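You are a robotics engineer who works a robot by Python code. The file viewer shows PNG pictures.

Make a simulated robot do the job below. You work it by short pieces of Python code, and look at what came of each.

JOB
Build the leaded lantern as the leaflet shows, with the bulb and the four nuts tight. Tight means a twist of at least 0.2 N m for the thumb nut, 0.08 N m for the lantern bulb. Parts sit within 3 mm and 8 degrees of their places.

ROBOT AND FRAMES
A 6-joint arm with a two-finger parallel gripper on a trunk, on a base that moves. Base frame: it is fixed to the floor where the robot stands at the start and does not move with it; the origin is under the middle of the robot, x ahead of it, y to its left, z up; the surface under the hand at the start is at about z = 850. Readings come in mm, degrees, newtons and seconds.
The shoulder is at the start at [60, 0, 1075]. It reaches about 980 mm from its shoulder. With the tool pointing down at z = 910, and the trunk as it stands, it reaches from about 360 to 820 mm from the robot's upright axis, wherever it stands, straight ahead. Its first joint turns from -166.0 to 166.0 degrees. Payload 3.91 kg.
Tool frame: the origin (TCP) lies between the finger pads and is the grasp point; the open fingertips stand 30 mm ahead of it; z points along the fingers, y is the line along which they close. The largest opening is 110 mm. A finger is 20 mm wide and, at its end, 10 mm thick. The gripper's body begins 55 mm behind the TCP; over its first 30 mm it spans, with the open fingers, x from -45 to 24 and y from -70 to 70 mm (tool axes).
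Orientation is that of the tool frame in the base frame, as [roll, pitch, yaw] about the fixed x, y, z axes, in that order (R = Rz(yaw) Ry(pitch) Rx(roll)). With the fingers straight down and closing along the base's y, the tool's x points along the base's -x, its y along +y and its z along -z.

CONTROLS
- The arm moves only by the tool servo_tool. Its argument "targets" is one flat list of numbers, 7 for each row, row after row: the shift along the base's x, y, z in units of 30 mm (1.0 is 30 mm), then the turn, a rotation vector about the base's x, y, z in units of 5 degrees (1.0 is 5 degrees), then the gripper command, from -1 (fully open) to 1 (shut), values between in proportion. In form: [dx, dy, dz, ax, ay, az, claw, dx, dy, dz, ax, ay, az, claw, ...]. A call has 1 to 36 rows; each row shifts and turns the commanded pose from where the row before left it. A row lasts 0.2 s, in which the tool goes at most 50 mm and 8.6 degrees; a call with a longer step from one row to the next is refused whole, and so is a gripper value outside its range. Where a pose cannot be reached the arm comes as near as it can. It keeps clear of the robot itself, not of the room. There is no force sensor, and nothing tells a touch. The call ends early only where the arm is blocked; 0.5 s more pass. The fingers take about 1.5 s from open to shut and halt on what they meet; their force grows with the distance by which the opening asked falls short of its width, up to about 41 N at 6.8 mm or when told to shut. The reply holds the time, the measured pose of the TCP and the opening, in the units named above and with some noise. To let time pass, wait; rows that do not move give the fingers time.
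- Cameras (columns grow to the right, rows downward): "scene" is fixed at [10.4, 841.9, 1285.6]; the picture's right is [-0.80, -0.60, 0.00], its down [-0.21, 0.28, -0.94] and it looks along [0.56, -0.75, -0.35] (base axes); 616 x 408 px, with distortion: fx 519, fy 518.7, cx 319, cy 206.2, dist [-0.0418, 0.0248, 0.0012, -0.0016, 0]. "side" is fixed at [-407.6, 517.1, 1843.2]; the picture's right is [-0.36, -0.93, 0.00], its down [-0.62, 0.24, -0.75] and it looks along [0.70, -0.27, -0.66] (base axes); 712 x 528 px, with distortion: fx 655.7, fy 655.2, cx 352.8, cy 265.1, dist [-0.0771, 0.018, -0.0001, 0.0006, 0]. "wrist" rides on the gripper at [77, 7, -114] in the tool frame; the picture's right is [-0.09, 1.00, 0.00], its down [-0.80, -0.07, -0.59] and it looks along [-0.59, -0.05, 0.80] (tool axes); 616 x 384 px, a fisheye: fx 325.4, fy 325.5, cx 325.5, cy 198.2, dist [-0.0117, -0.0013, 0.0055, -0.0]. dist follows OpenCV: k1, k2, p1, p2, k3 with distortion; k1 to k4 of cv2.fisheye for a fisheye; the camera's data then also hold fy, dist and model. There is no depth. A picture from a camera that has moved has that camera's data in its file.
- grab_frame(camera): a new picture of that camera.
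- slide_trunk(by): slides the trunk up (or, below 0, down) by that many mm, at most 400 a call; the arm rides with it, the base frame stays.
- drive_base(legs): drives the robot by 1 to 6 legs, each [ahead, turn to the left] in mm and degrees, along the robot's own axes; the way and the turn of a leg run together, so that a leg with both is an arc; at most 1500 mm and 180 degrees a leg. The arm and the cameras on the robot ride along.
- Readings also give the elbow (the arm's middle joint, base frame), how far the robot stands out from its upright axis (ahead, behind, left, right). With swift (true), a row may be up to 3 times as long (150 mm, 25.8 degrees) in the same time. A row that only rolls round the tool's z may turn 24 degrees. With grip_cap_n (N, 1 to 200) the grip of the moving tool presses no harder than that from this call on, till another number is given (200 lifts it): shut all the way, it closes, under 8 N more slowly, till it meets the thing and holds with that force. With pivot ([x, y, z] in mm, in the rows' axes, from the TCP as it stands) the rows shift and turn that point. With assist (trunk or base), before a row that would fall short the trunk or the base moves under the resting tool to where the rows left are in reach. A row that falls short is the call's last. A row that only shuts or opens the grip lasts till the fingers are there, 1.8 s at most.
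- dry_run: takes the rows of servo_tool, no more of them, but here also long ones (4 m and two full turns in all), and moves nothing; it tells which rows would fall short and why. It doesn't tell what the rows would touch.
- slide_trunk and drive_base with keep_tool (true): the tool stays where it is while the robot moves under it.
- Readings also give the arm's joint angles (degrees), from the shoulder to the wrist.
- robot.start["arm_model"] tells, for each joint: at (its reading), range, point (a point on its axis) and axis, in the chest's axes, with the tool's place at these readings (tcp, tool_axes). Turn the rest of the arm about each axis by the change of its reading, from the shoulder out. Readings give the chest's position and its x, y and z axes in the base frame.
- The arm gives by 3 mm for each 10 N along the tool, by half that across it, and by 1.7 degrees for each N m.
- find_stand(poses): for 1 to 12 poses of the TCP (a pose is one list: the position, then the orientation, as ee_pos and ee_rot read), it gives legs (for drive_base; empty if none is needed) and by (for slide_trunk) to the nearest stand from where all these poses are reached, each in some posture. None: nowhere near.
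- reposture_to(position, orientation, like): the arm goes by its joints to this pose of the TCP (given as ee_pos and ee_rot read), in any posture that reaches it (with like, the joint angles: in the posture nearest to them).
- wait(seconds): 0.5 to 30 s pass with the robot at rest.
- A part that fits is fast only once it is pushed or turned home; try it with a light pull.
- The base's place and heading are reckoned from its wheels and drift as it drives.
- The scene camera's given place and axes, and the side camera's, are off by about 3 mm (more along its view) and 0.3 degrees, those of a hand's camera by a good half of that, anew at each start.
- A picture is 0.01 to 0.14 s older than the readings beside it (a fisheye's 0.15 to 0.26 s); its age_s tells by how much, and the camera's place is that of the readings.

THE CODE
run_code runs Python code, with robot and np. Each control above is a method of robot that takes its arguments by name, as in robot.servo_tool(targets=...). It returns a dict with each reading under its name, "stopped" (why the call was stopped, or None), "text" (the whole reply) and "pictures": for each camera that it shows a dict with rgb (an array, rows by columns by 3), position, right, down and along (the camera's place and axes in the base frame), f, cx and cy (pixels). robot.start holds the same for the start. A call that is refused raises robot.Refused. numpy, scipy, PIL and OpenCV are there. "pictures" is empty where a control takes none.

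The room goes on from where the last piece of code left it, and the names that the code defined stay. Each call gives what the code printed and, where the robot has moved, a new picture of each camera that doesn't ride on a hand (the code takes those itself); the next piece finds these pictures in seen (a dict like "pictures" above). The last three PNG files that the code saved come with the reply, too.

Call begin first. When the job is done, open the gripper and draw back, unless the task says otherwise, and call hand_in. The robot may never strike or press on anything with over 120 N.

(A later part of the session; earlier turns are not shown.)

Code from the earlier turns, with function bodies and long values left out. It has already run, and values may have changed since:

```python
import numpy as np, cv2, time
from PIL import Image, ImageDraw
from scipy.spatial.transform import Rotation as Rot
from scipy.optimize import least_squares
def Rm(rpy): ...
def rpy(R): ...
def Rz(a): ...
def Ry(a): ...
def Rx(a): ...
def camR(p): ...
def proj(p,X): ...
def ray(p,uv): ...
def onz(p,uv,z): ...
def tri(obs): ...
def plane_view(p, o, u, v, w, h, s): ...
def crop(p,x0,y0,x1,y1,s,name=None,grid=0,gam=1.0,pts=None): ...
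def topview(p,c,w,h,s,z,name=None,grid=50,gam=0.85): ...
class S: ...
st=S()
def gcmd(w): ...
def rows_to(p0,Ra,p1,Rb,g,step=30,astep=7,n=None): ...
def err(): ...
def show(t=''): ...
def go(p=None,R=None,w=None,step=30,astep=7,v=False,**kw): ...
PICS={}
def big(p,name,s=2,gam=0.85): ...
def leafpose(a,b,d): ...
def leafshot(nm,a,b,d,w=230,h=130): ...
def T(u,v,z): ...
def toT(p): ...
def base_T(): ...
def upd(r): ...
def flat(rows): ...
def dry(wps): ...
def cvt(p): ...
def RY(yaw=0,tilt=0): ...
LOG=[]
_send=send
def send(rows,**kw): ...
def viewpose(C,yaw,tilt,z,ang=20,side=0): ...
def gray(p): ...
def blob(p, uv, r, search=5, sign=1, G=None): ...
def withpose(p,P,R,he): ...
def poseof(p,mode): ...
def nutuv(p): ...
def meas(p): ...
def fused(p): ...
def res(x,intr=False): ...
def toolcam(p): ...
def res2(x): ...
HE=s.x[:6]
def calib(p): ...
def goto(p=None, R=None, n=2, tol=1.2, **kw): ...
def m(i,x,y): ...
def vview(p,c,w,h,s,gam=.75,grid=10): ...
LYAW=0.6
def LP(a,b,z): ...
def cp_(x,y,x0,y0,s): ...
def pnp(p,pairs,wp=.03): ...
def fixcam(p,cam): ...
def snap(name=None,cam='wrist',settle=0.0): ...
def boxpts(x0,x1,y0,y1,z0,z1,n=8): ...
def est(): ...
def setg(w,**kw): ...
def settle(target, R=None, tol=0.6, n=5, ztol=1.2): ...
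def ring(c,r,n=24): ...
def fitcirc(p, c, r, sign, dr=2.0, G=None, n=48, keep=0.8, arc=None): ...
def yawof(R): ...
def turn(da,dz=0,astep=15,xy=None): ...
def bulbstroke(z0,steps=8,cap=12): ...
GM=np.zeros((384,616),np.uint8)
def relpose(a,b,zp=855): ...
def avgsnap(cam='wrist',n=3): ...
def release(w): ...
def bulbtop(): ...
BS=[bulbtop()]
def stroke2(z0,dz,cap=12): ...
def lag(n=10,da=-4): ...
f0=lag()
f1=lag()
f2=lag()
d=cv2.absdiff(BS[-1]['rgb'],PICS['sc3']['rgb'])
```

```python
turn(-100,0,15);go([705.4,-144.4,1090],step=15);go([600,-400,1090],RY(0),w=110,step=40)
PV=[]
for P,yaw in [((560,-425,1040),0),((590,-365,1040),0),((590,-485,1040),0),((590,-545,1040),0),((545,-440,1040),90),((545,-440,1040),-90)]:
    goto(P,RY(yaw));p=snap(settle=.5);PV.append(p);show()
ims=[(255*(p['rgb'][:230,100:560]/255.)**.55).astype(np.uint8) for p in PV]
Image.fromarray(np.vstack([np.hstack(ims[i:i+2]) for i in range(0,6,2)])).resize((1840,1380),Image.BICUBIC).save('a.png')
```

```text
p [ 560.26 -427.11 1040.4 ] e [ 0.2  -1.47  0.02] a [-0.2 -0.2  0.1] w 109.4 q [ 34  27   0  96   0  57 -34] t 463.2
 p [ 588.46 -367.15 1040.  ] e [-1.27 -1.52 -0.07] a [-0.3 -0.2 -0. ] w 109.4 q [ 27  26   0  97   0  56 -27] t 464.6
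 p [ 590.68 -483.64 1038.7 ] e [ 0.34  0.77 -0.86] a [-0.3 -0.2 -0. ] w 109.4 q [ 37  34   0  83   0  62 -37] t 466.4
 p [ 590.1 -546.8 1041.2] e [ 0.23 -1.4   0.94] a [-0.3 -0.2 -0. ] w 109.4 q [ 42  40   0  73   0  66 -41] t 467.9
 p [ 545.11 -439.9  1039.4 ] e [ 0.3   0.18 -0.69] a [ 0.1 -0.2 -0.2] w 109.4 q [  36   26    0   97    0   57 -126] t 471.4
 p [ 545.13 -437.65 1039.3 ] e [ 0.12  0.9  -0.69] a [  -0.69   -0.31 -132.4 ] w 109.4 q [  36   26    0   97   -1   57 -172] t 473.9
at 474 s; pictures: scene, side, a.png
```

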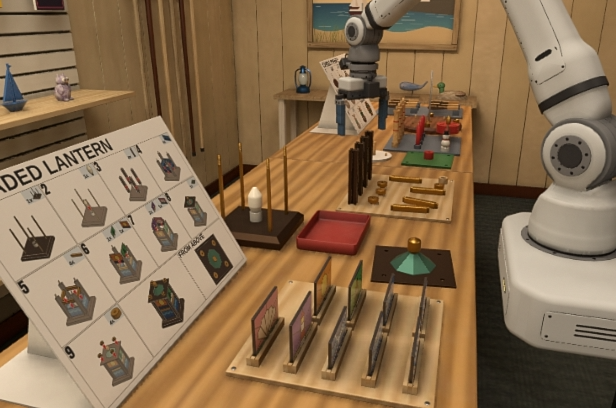

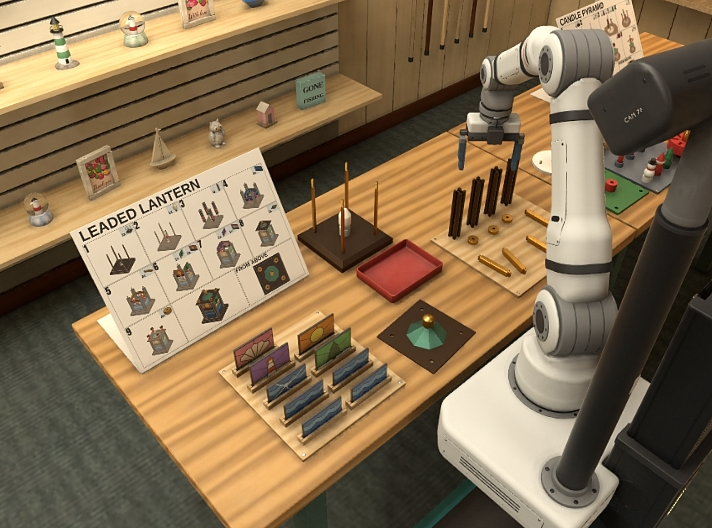

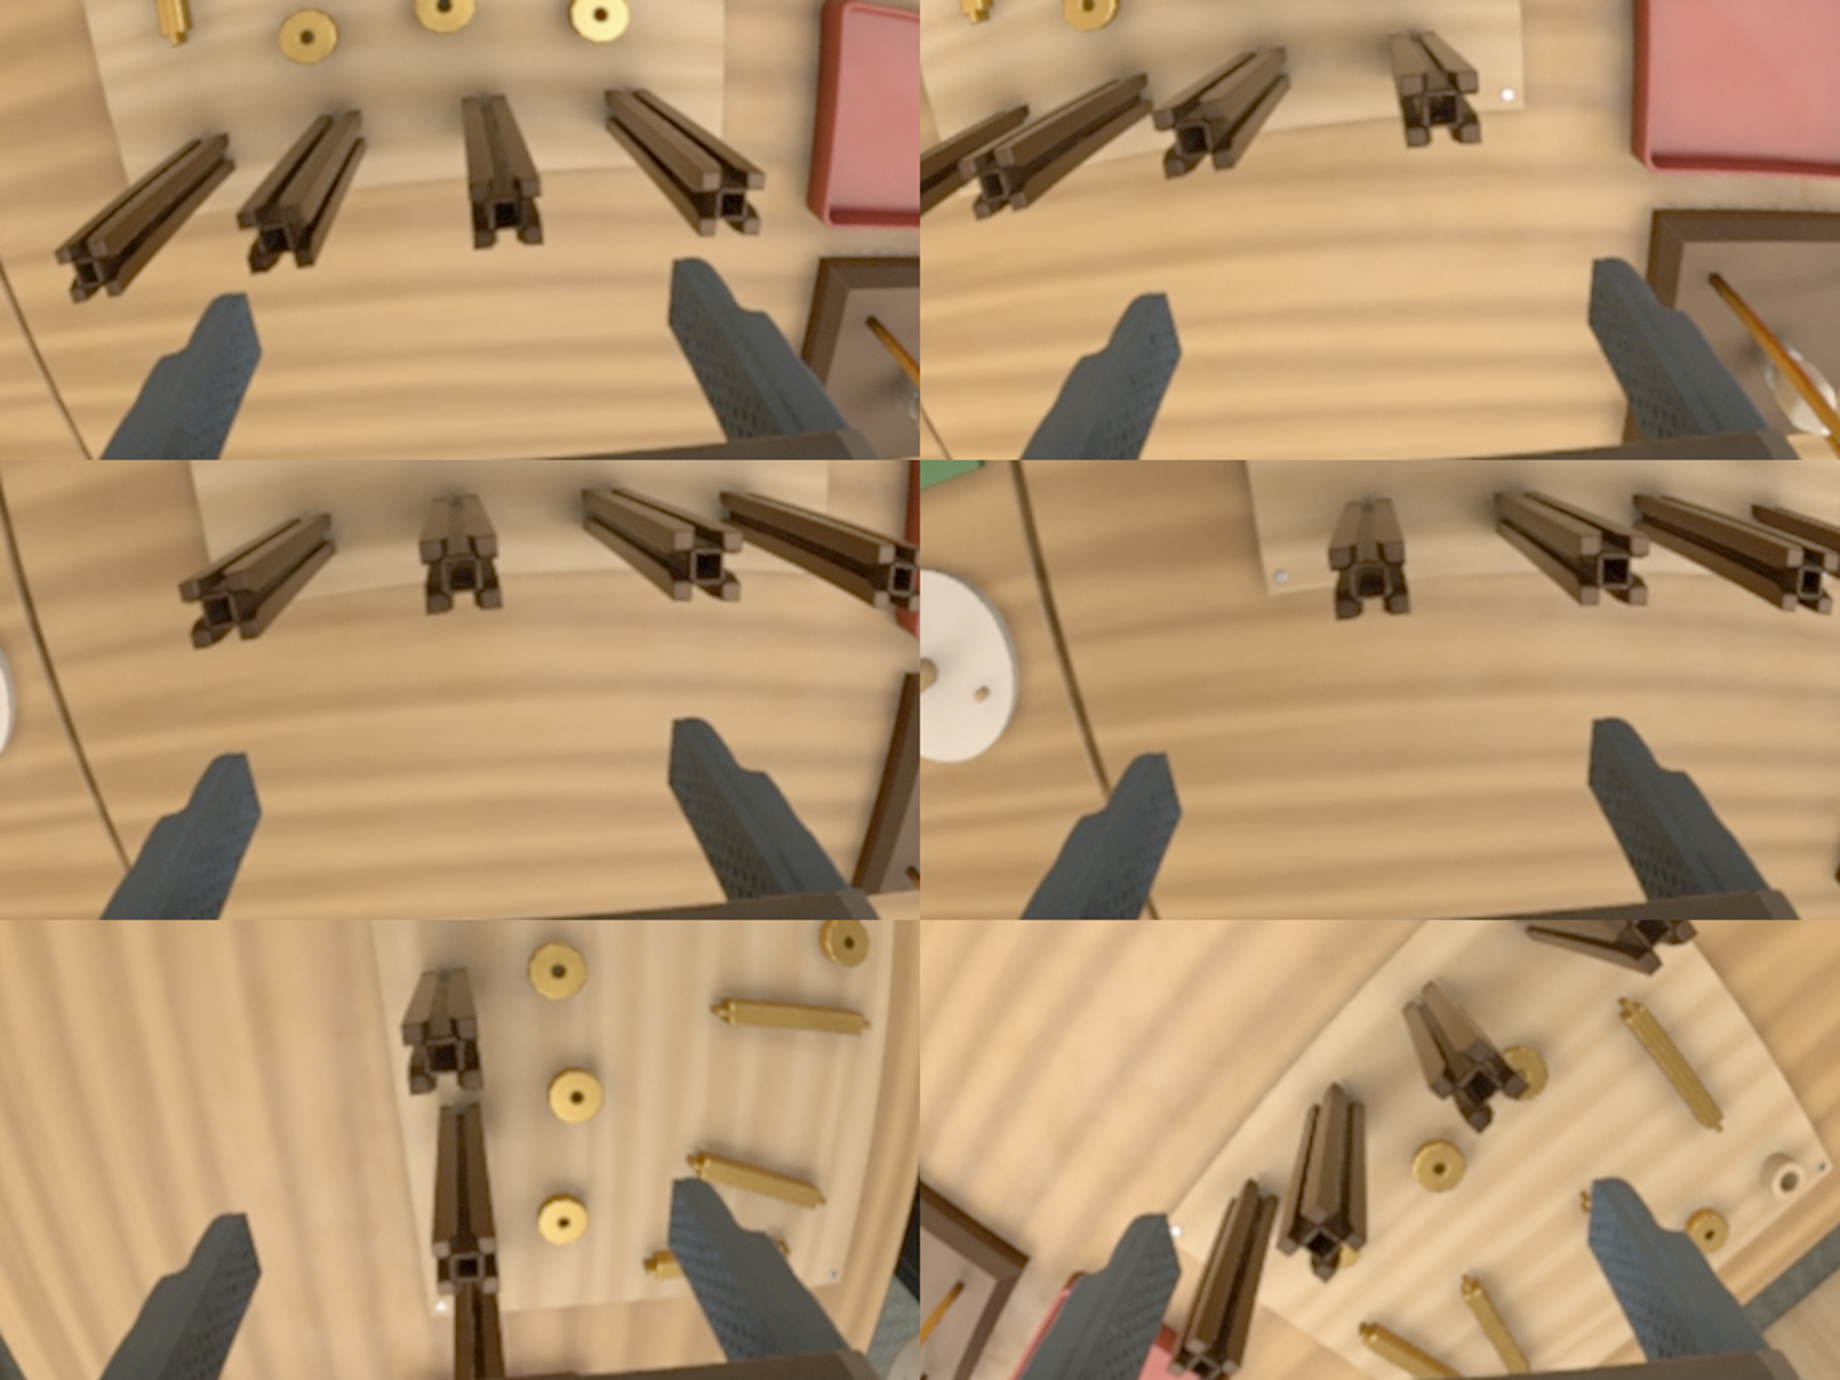

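```python
print(LOG[-1][4],st.r['text'])
def resync():
    p=snap(settle=.5);st.cp=p['P'].copy();st.cR=p['R'].copy()
def send(rows,guard=8,**kw):
    for i in range(0,len(rows),36):
        r=_send(rows[i:i+36],**kw);e,a=err();LOG.append((st.cp.copy(),st.cR.copy(),st.p.copy(),st.R.copy(),np.array(st.q),st.r['time']))
        if np.linalg.norm(e)>guard or np.linalg.norm(a)>3:
            print('OFF AIM',e,a,r['text']);raise RuntimeError('off aim')
    return r
resync();print(yawof(st.cR))
try: turn(-20);show()
except Exception as e: print(e);resync()
go([545,-440,1045],RY(60));show();go(R=RY(0));show()
def m(i,x,y): return (PV[i],np.array([(x-920*(i%2)+.5)/2-.5+100,(y-460*(i//2)+.5)/2-.5]))
for o in([m(0,731,203),m(1,1442,110),m(2,902,579)],[m(0,505,211),m(1,1194,138),m(2,707,566),m(3,1810,581),m(4,467,1267)],[m(0,276,238),m(2,461,572),m(3,1615,570),m(4,444,1055)],[m(2,219,608),m(3,1369,578)]):
    X,r=tri(o);print(X,np.array(r).ravel())
```

```text
[  35.9   26.2    0.    97.2   -0.8   56.7 -172.5] time: 473.9
ee_pos: [666.5, -210.9, 1039.3]
ee_rot: [179.4, 0.0, -21.2]
gripper_width: 109.4
joint angles: [35.9, 26.2, 0.0, 97.2, -0.8, 56.7, -172.5]
elbow: [349.6, -127.3, 1418.2]
trunk travel left (down, up): [-500.0, 110.0]
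robot x, y, heading: [85.6, -98.1, 21.8]
stands out: [574.0, 260.0, 263.0, 401.0]
chest position: [87.1, -99.8, 1074.6]
chest axes: [[0.9284, 0.3716, -0.0001], [-0.3716, 0.9284, 0.0], [0.0001, 0.0, 1.0]]
137.65004792484947
 p [ 545.59 -437.83 1039.5 ] e [ 0.69  0.17 -0.41] a [-0.04 -0.13 -0.25] w 109.4 q [  36   26    0   97   -1   57 -152] t 475.1
 p [ 546.2  -440.42 1045.  ] e [ 1.2  -0.42 -0.  ] a [ 0.1   0.17 -0.2 ] w 109.4 q [ 36  26   0  96   0  58 -96] t 477.3
 p [ 546.46 -440.85 1046.5 ] e [ 1.46 -0.85  1.5 ] a [0.  0.1 0. ] w 109.4 q [ 36  26   0  96   0  58 -36] t 479.5
[ 543.74 -346.19  988.74] [-0.  -0.1  0.1  0.6  0.  -0.5]
[ 544.44 -412.5   988.3 ] [ 0.5  0.2 -0.3  0.9  0.5 -1.  -0.8 -0.1  0.1  0.2]
[ 545.31 -478.89  988.53] [-0.7 -0.4  0.5  0.4 -1.1 -0.3 -0.2  1.4]
[ 545.65 -544.8   989.76] [-0.  -0.3  0.   0.3]
at 479 s; pictures: scene, side
```

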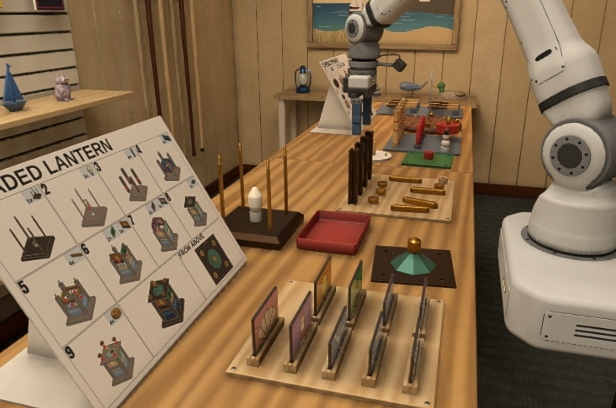

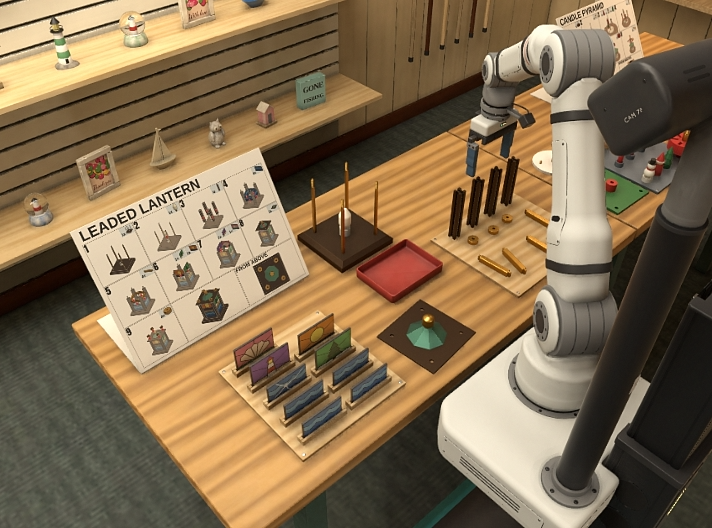

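```python
POST=np.array([[543.7,-346.2,988.5],[544.4,-412.5,988.5],[545.3,-478.9,988.5],[545.8,-545.1,988.5]])
go([608,-351,1045]);goto([608,-351,965],step=20);p1=avgsnap(n=4)
go([600,-375,965]);p2=avgsnap(n=4)
go([608,-351,1050])
def tview(p,c,w,s,gam=.55,grid=5,yaw=0,h=None):
    h=h or w;Rr=Rz(yaw)
    a=plane_view(p,c,Rr@[0,-1,0],Rr@[-1,0,0],w,h,s);im=Image.fromarray((255*(a/255.)**gam).astype(np.uint8));dr=ImageDraw.Draw(im)
    if grid:
        for i in range(-int(w/2/grid),int(w/2/grid)+1):
            for j in range(-int(h/2/grid),int(h/2/grid)+1):
                X=i*grid*s+im.size[0]/2;Y=j*grid*s+im.size[1]/2;r=2.5 if i==j==0 else 1.2;dr.ellipse([X-r,Y-r,X+r,Y+r],fill=(0,255,255))
    return np.array(im)
Image.fromarray(np.hstack([tview(p,POST[0],40,20,.45) for p in(p1,p2)])).save('a.png')
crop(p1,260,0,400,100,10,'b.png',0,.45)
```

```text
at 488 s; pictures: scene, side, a.png, b.png
```

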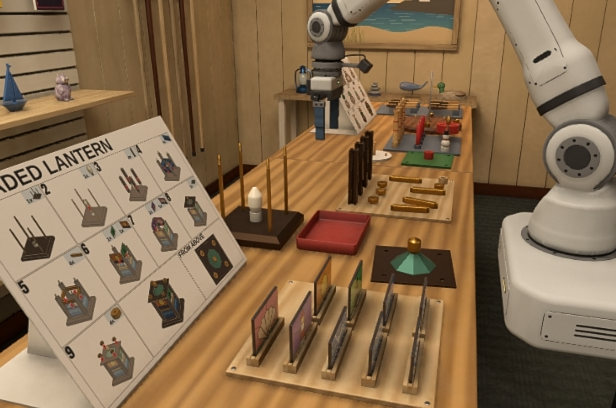

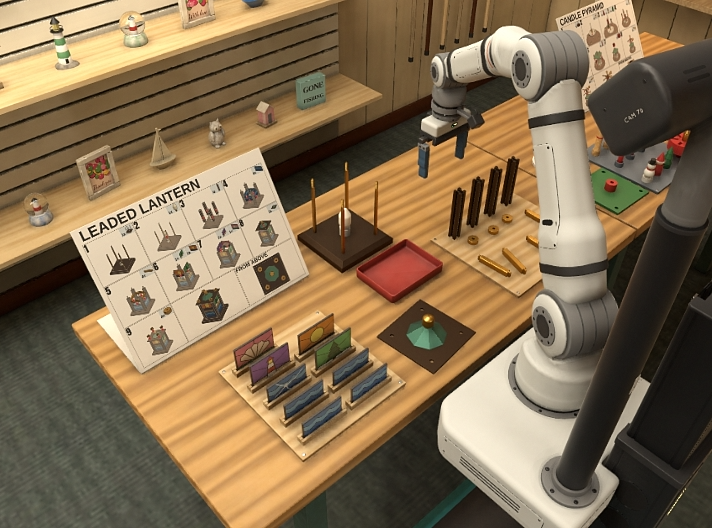

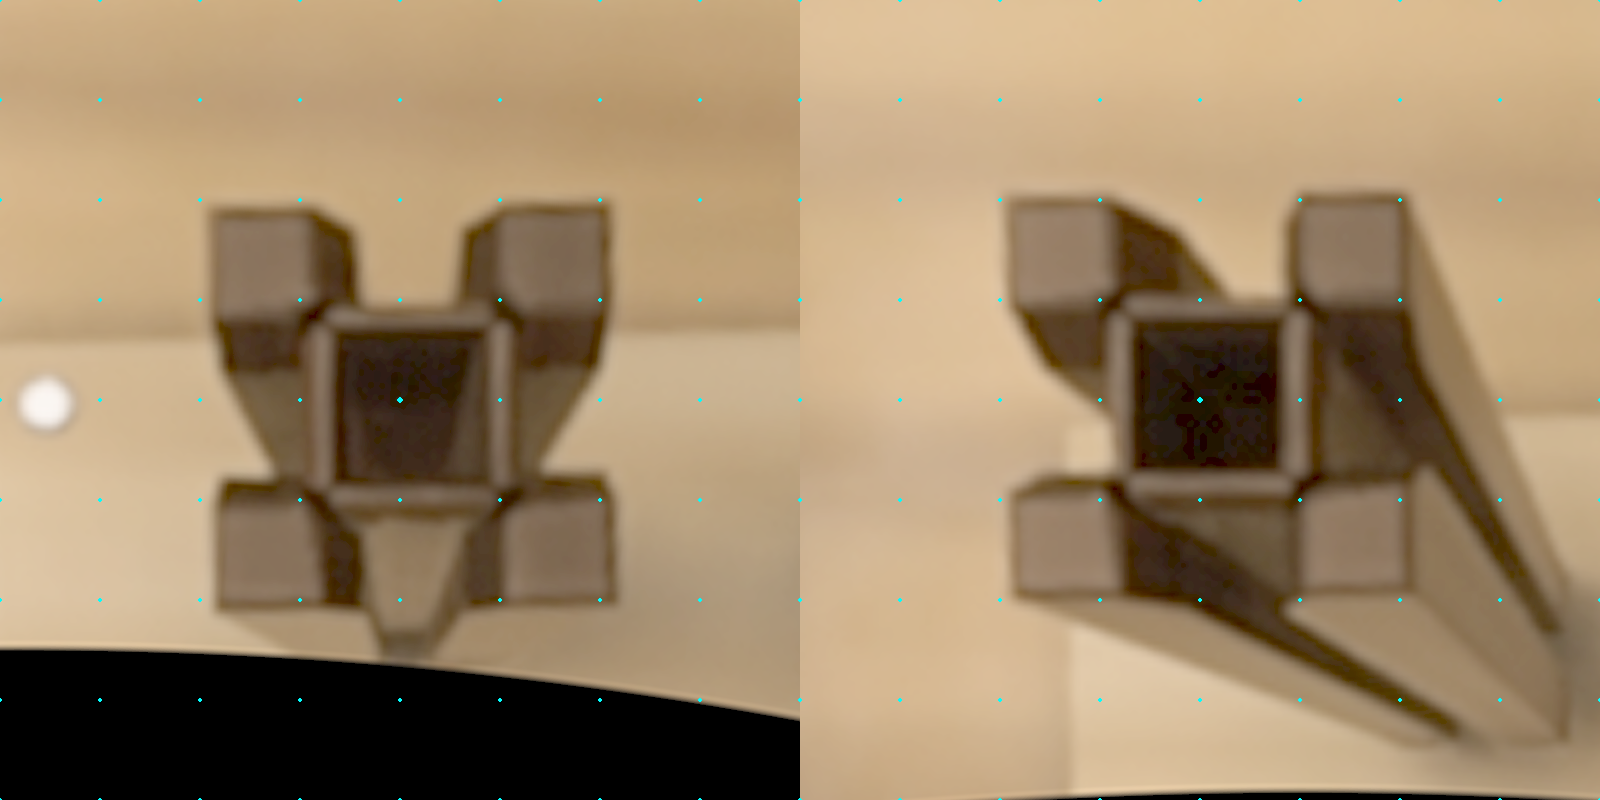

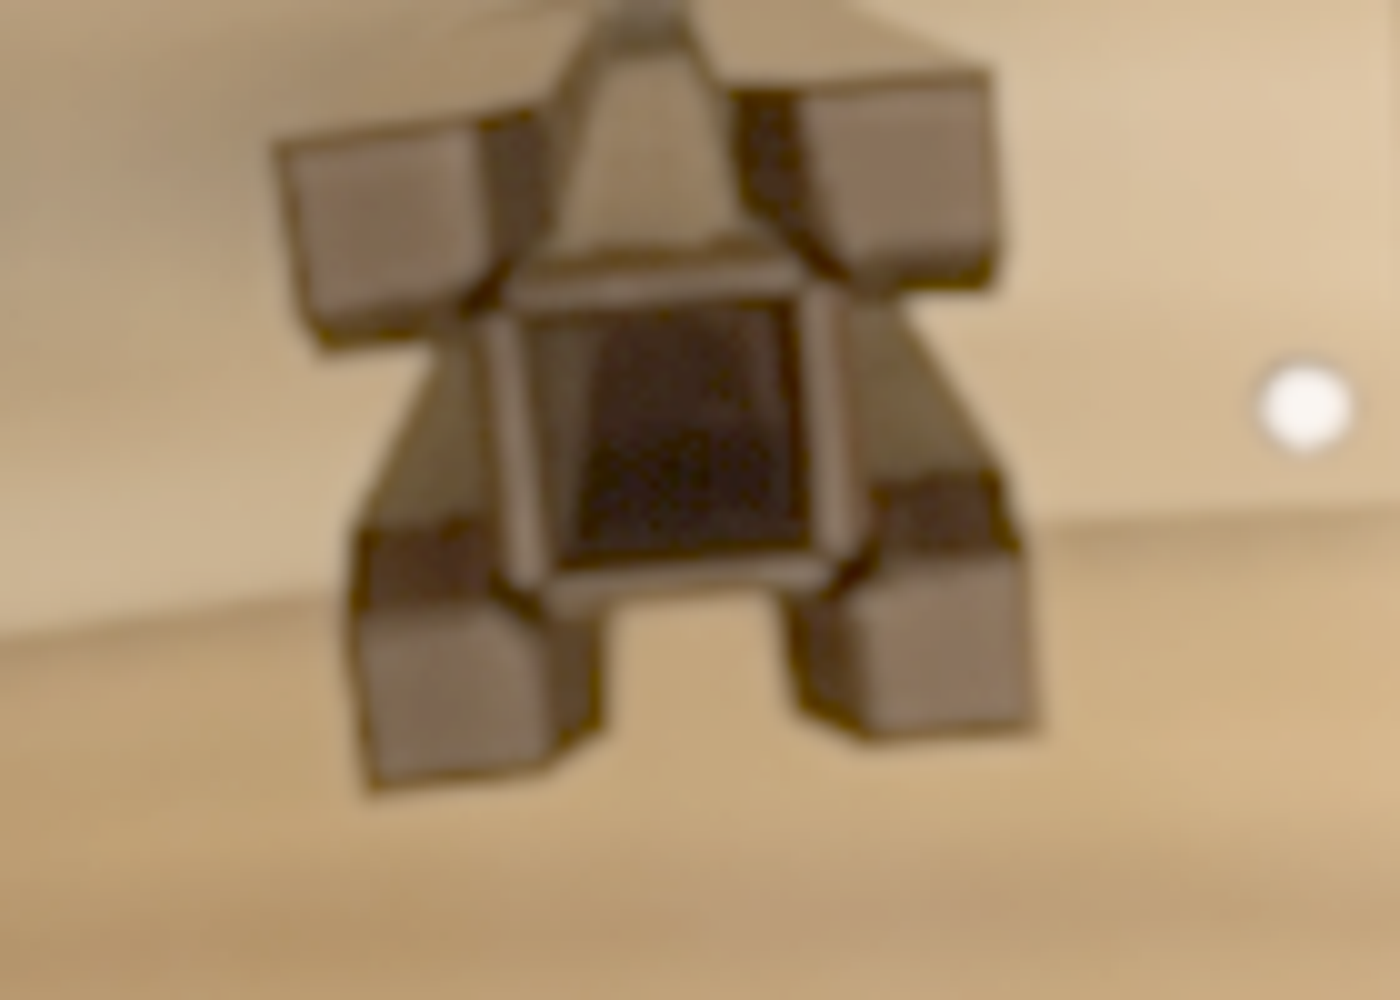

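```python
def toolplane(p,o,u,v,w,h,s,gam=.5,grid=5):
    a=plane_view(toolcam(p),o,u,v,w,h,s);im=Image.fromarray((255*(a/255.)**gam).astype(np.uint8));dr=ImageDraw.Draw(im)
    for i in range(-int(w/2/grid),int(w/2/grid)+1):
        for j in range(-int(h/2/grid),int(h/2/grid)+1):
            X=i*grid*s+im.size[0]/2;Y=j*grid*s+im.size[1]/2;r=2.5 if i==j==0 else 1.2;dr.ellipse([X-r,Y-r,X+r,Y+r],fill=(0,255,255))
    return np.array(im)
def hview(p,z,w=40,s=12,gam=.5,h=None,x=0,y=0): return toolplane(p,[x,y,z],[0,-1,0],[1,0,0],w,h or w,s,gam)
POST[0]=[543.6,-346.8,988.5]
def pickpost(i):
    P=POST[i].copy()
    go([P[0],P[1],1050],RY(.7),w=42,step=40,grip_cap_n=200);goto([P[0],P[1],1025])
    go([P[0],P[1],978.5],step=12);a=settle([P[0],P[1],978.5],tol=.7);a=avgsnap(n=2)
    setg(0,grip_cap_n=30);b=avgsnap(n=2);print('grip',b['P'],st.w)
    go(st.cp+[0,0,30],step=5);c=avgsnap(n=2);print('lift',c['P']-st.cp,st.w)
    Image.fromarray(np.vstack([np.hstack([hview(p,z) for p in(a,b,c)]) for z in(a['P'][2]-988.5,a['P'][2]-857.5)])).save('a.png')
    return a,b,c
pa,pb,pc=pickpost(0);crop(pc,230,20,430,250,4,'b.png',0,.6)
```

```text
grip [ 544.13 -345.43  978.03] 19.7
lift [ 0.55  0.31 -0.79] 19.7
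at 502 s; pictures: scene, side, a.png, b.png
```

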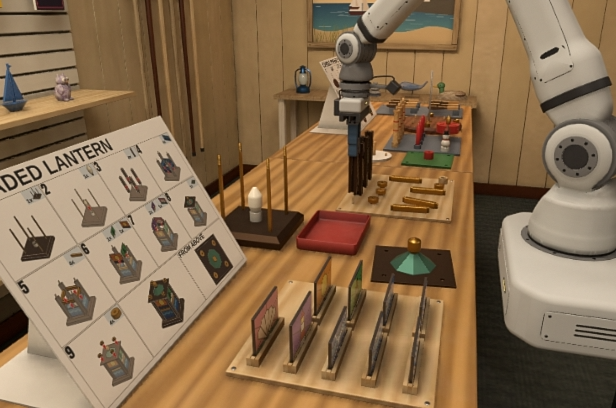

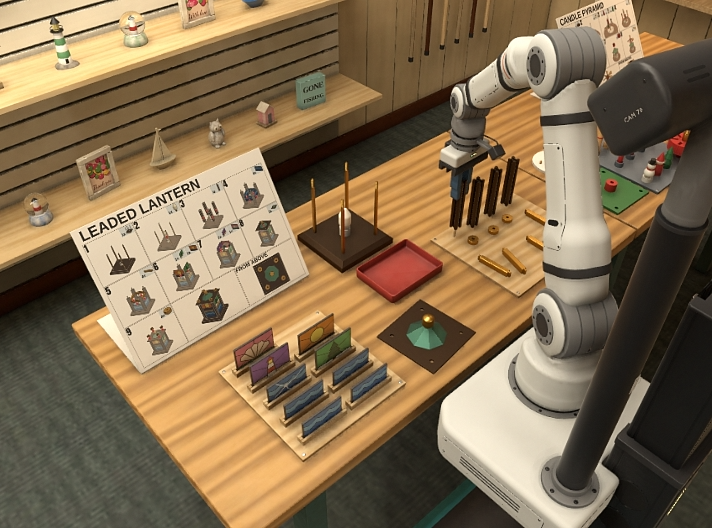

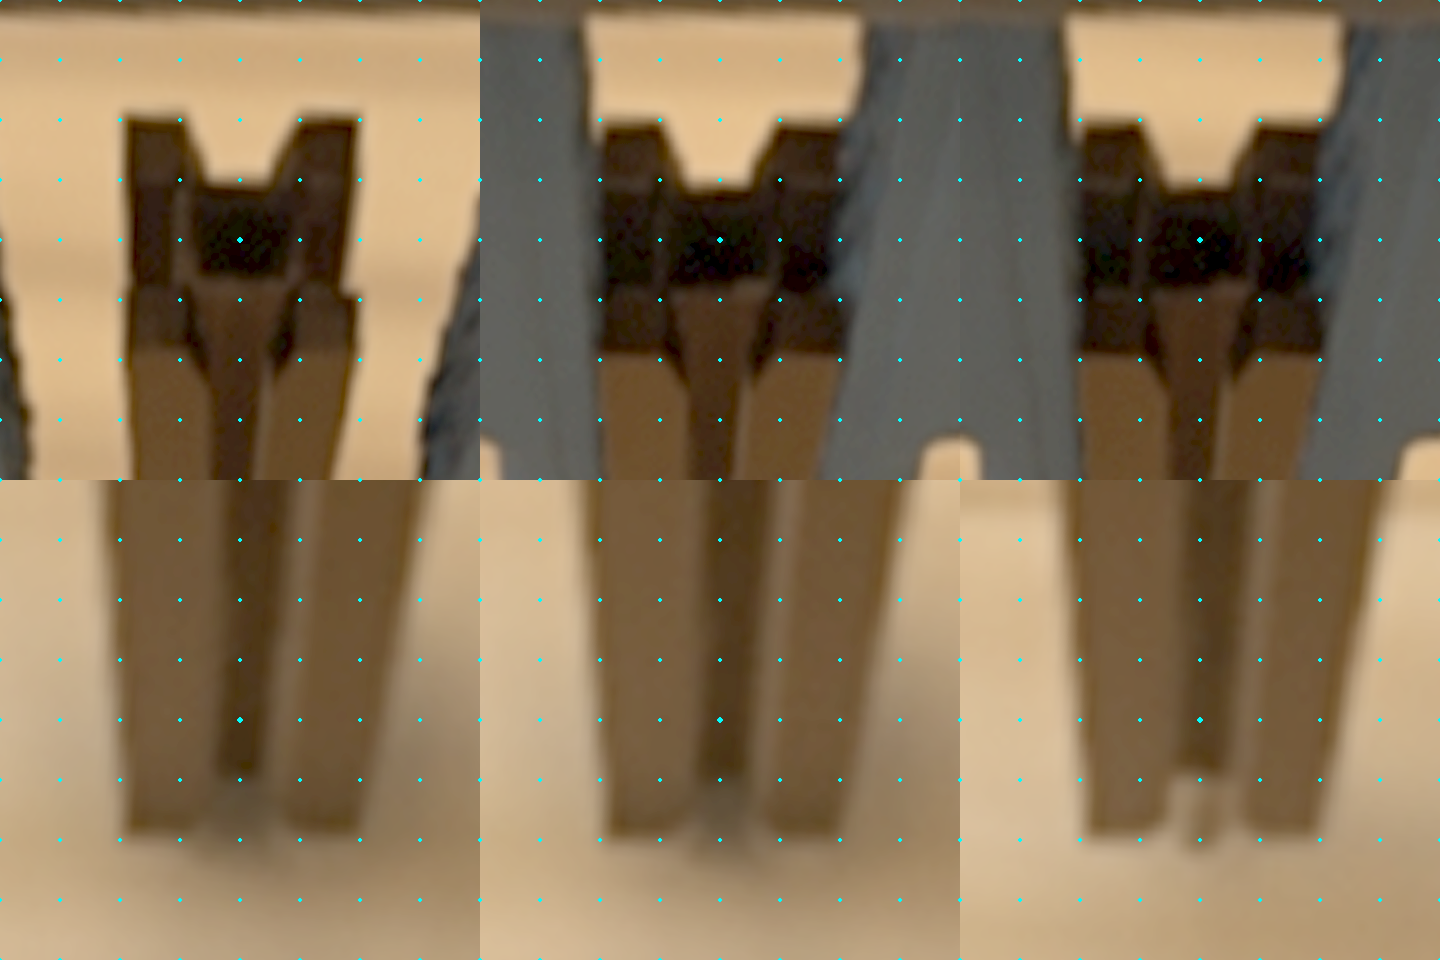

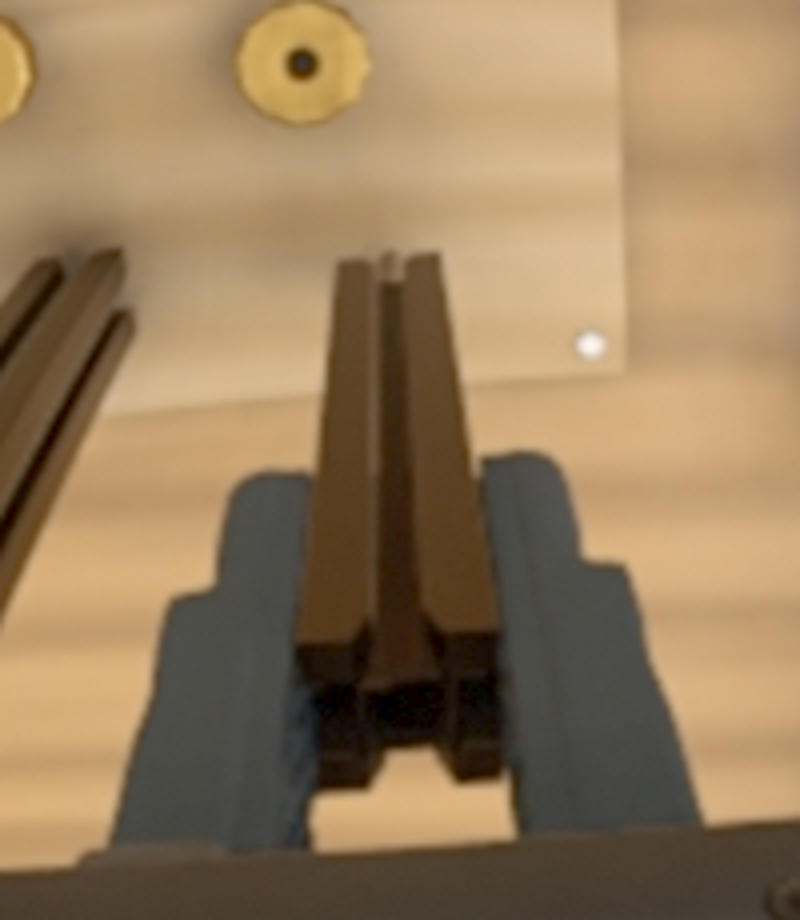

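```python
go(st.cp+[0,0,25],step=8);go([st.cp[0],st.cp[1],1190],step=30)
tp=LP(50,-50,1025);print(tp)
goto([tp[0],tp[1],1192],RY(LYAW),step=35);p1=snap(settle=.5);print(st.q)
goto([tp[0]-30,tp[1],1160]);p2=snap(settle=.5)
goto([tp[0]-20,tp[1]-35,1160]);p3=snap(settle=.5)
Image.fromarray(np.hstack([tview(p,tp,30,16,.7) for p in(p1,p2,p3)])).save('a.png')
Image.fromarray(np.hstack([np.array(crop(p,230,0,430,250,3,None,0,.7)) for p in(p1,p2,p3)])).save('b.png')
```

```text
[ 755.92 -194.07 1025.  ]
[6.9, 39.7, 0.0, 50.2, 0.0, 90.1, -7.2]
at 510 s; pictures: scene, side, a.png, b.png
```

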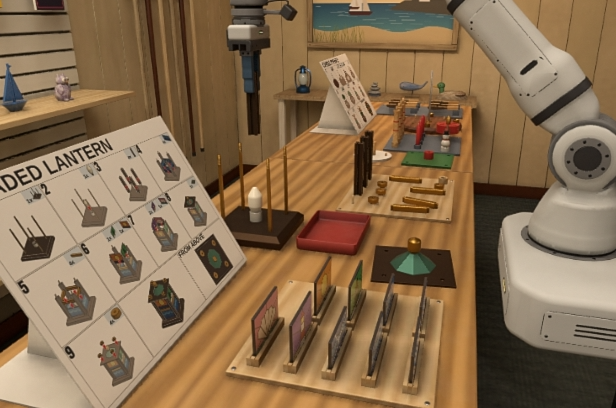

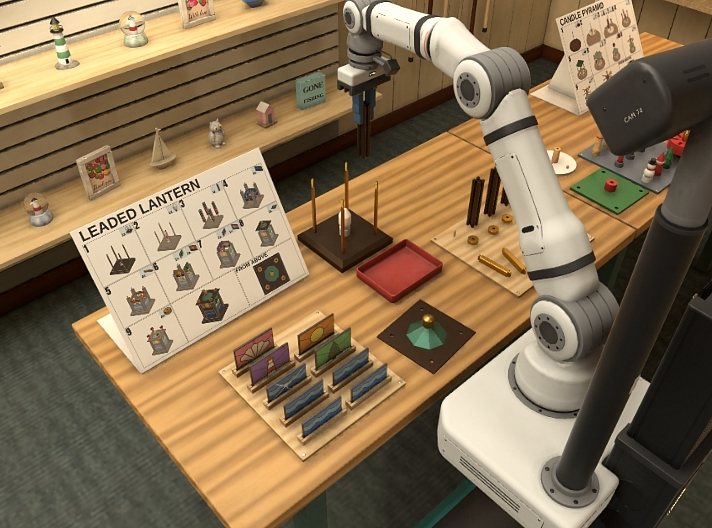

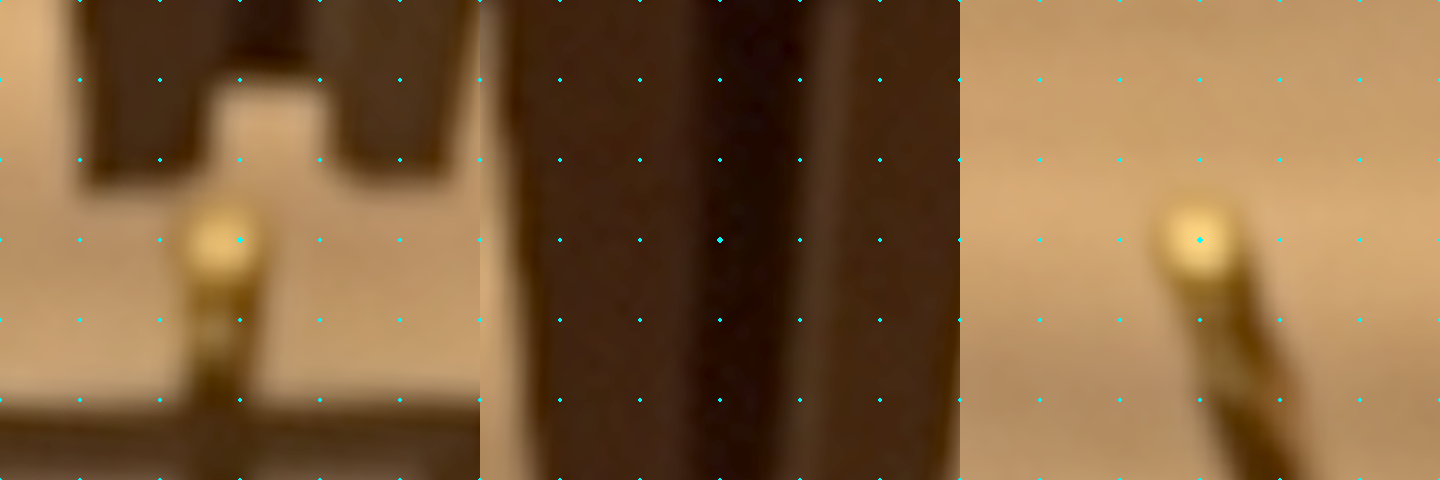

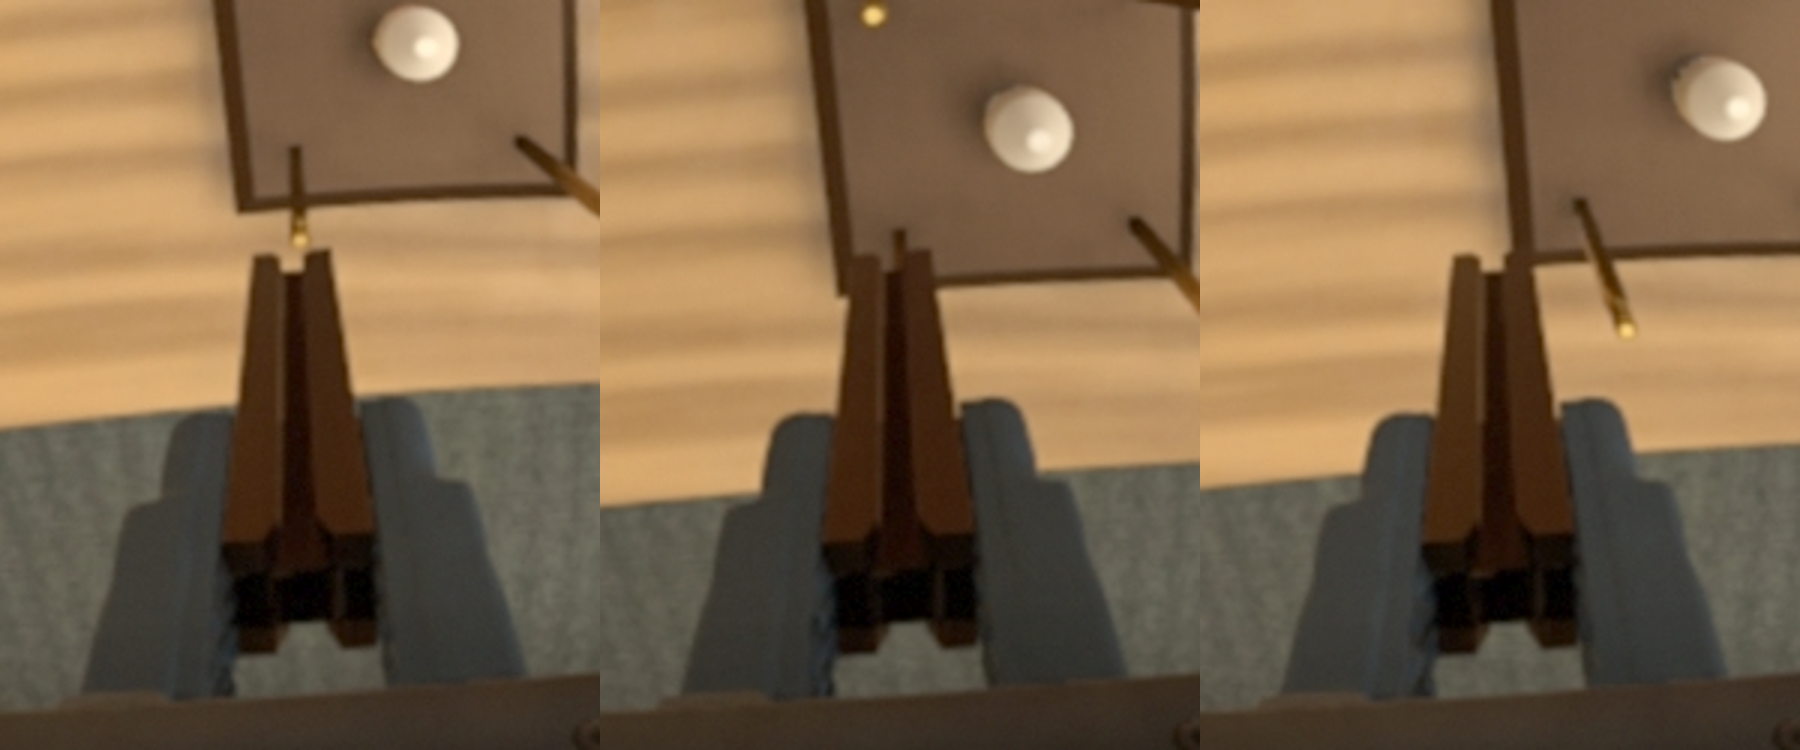

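```python
def probe(xy,zs,lim=1.8,step=3,R=None,verbose=True):
    for z in zs:
        go([xy[0],xy[1],z],R,step=step);p=snap(settle=.5);e=p['P']-st.cp
        if verbose: print(round(z,1),e,Rot.from_matrix(p['R']@st.cR.T).as_rotvec(degrees=True),st.w)
        if e[2]>lim: return False,p
    return True,p
def zero(n=3,amp=2):
    # average the free-air error over a few landings and fold it in
    T_=st.cp.copy();es=[];As=[]
    for i in range(n):
        go(T_+[0,0,amp*(1-i%2)]);p=snap(settle=.5);es.append(p['P']-st.cp);As.append(Rot.from_matrix(p['R']@st.cR.T).as_rotvec(degrees=True))
    e=np.mean(es,0);a=np.mean(As,0);st.cp=st.cp+e*.85;R=st.cR.copy()
    st.cR=Rot.from_rotvec(a*.6,degrees=True).as_matrix()@st.cR
    go(T_,R);return e,a
xy=[755.5,-193.3]
go([*xy,1160]);go([*xy,1150]);print(zero(4))
ok,p=probe(xy,[1147,1144,1141,1138,1134]);print(ok)
s_=snap(None,'scene')
Image.fromarray(np.hstack([np.array(crop(p,280,20,380,140,6,None,0,.7)),np.array(crop(s_,200,110,280,190,9,None,0,.7))])).save('a.png')
```

```text
(array([-1.16,  0.28,  1.13]), array([-0.05,  0.09,  0.22]))
1147 [-0.26  0.55  0.35] [-0.02  0.07 -0.19] 19.7
1144 [ 1.05 -0.48 -0.32] [-0.01  0.02 -0.22] 19.7
1141 [-0.18 -0.41 -0.05] [ 0.11 -0.   -0.21] 19.7
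1138 [ 0.66 -0.22  0.12] [ 0.3   0.02 -0.21] 19.7
1134 [ 0.5  -0.29  0.6 ] [ 0.25  0.2  -0.14] 19.7
True
at 523 s; pictures: scene, side, a.png
```

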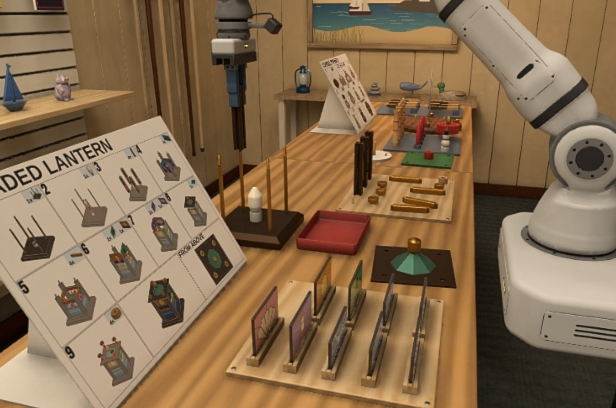

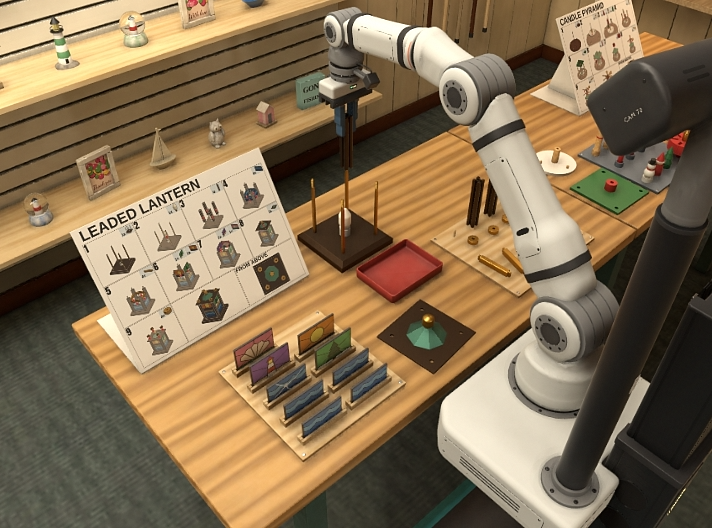

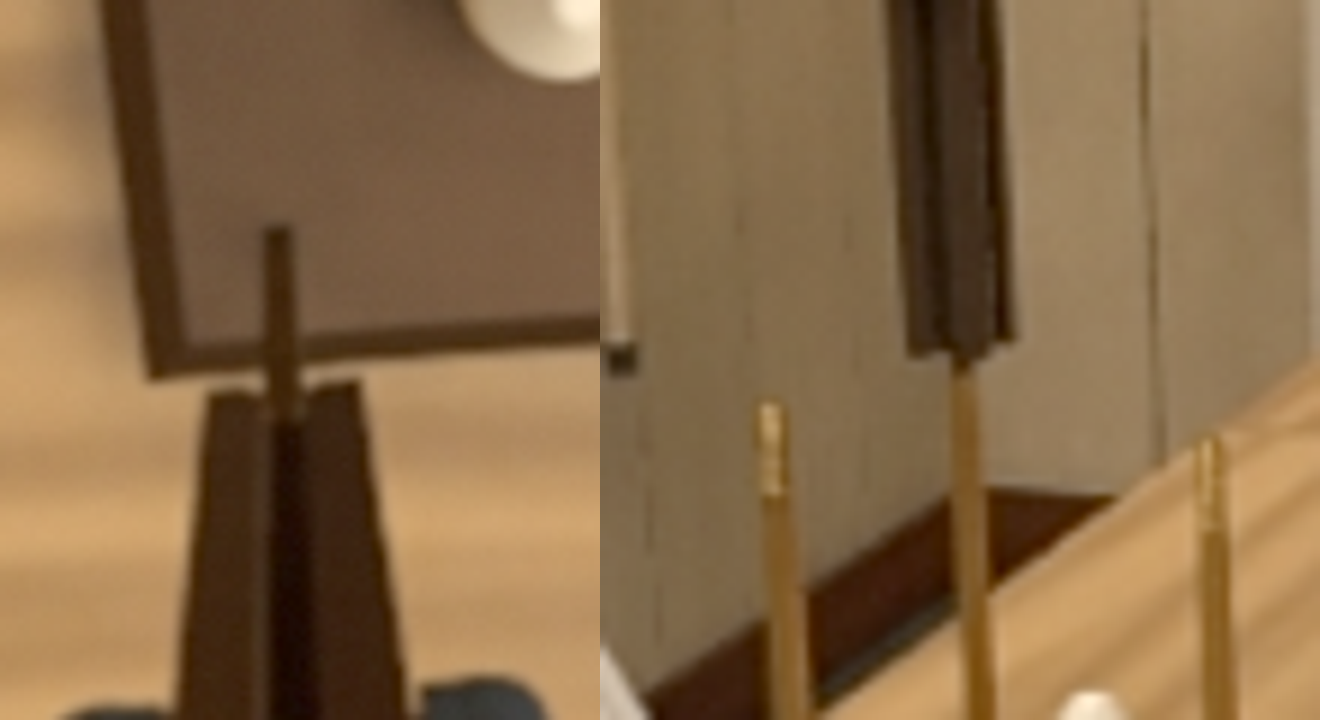

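```python
ok,p=probe(xy,[1130,1126,1122,1118,1110,1100,1088,1076,1064,1052,1040,1028,1016,1006,1002,1000,998,996,994,992],lim=2,step=4);print(ok,p['P'])
s_=snap(None,'scene')
Image.fromarray(np.hstack([np.array(crop(p,250,40,410,250,4,None,0,.6)),np.array(crop(s_,200,120,305,225,8,None,0,.7))])).save('a.png')
```

```text
1130 [-0.72 -0.04  1.08] [ 0.14  0.02 -0.16] 19.7
1126 [-0.45 -0.4  -0.06] [ 0.33 -0.08 -0.25] 19.7
1122 [ 0.53 -0.4   1.13] [ 0.08 -0.2  -0.25] 19.7
1118 [ 0.54 -1.49  0.18] [ 0.05 -0.2  -0.23] 19.7
1110 [-0.75  0.36 -0.02] [ 0.04 -0.13 -0.17] 19.7
1100 [ 0.3   0.25 -0.31] [-0.01  0.09 -0.17] 19.7
1088 [-0.1   0.1   0.52] [-0.01  0.11 -0.21] 19.7
1076 [ 0.7  -0.56  0.84] [ 0.14 -0.14 -0.21] 19.7
1064 [-0.5   0.15 -0.73] [ 0.05  0.12 -0.13] 19.7
1052 [-0.86 -0.9   0.18] [ 0.09  0.02 -0.26] 19.7
1040 [ 0.79 -0.25 -0.21] [ 0.03  0.24 -0.19] 19.7
1028 [0.84 0.2  0.37] [ 0.06  0.26 -0.24] 19.7
1016 [0.64 0.22 1.28] [ 0.11  0.18 -0.23] 19.7
1006 [0.26 0.01 0.31] [ 0.16  0.2  -0.26] 19.7
1002 [ 0.58 -0.75  0.72] [ 0.1   0.19 -0.23] 19.7
1000 [ 0.31 -0.61  0.6 ] [ 0.09  0.3  -0.19] 19.7
998 [0.6  0.64 1.34] [ 0.06  0.24 -0.22] 19.7
996 [-0.04 -0.11  0.57] [ 0.05  0.26 -0.18] 19.7
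994 [-0.08 -0.09  2.18] [ 0.06  0.25 -0.18] 19.7
False [ 755.42 -193.39  996.18]
at 546 s; pictures: scene, side, a.png
```

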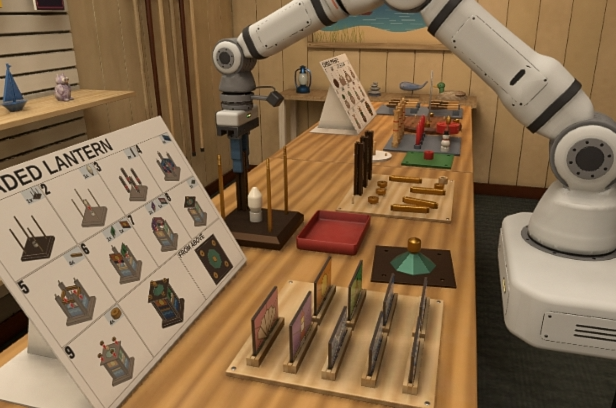

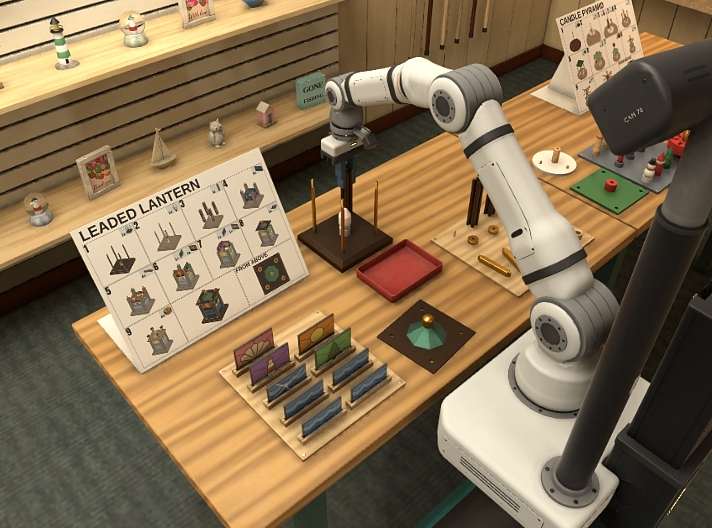

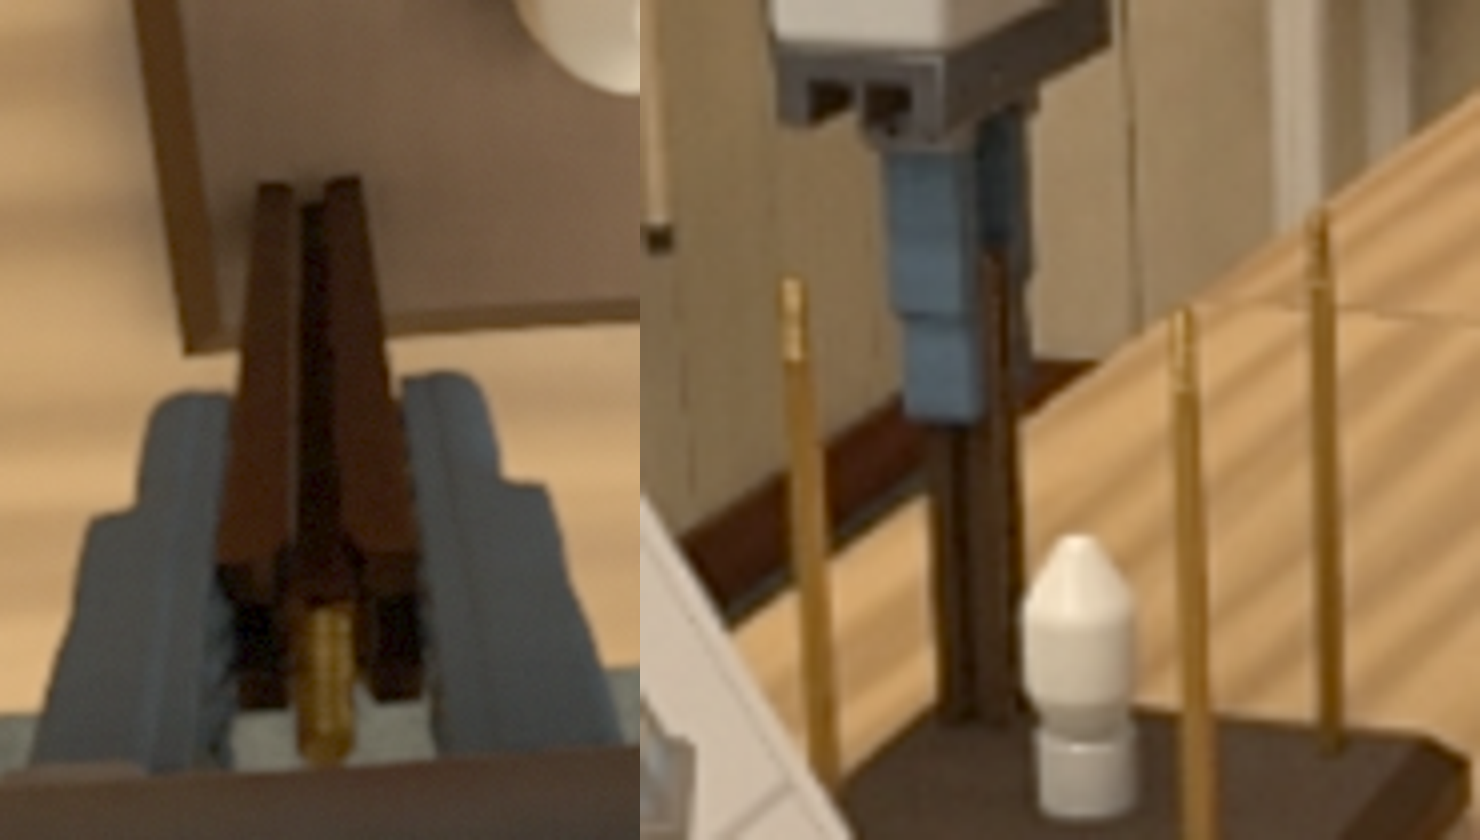

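```python
ok,p=probe(xy,[991.5],lim=9);go([*xy,995.5]);setg(36);a=snap(settle=.5)
go([*xy,1075],step=12);b=snap(settle=.5)
Image.fromarray(np.hstack([tview(p,LP(50,-50,1006.5),40,14,.5,yaw=LYAW) for p in(a,b)])).save('b.png')
go([650,-330,1080],step=40)
pa,pb,pc=pickpost(1)
```

```text
991.5 [-0.07 -0.09  4.68] [ 0.06  0.25 -0.18] 19.7
grip [ 544.32 -413.49  977.86] 19.7
lift [0.35 0.63 0.42] 19.7
at 562 s; pictures: scene, side, b.png, a.png
```

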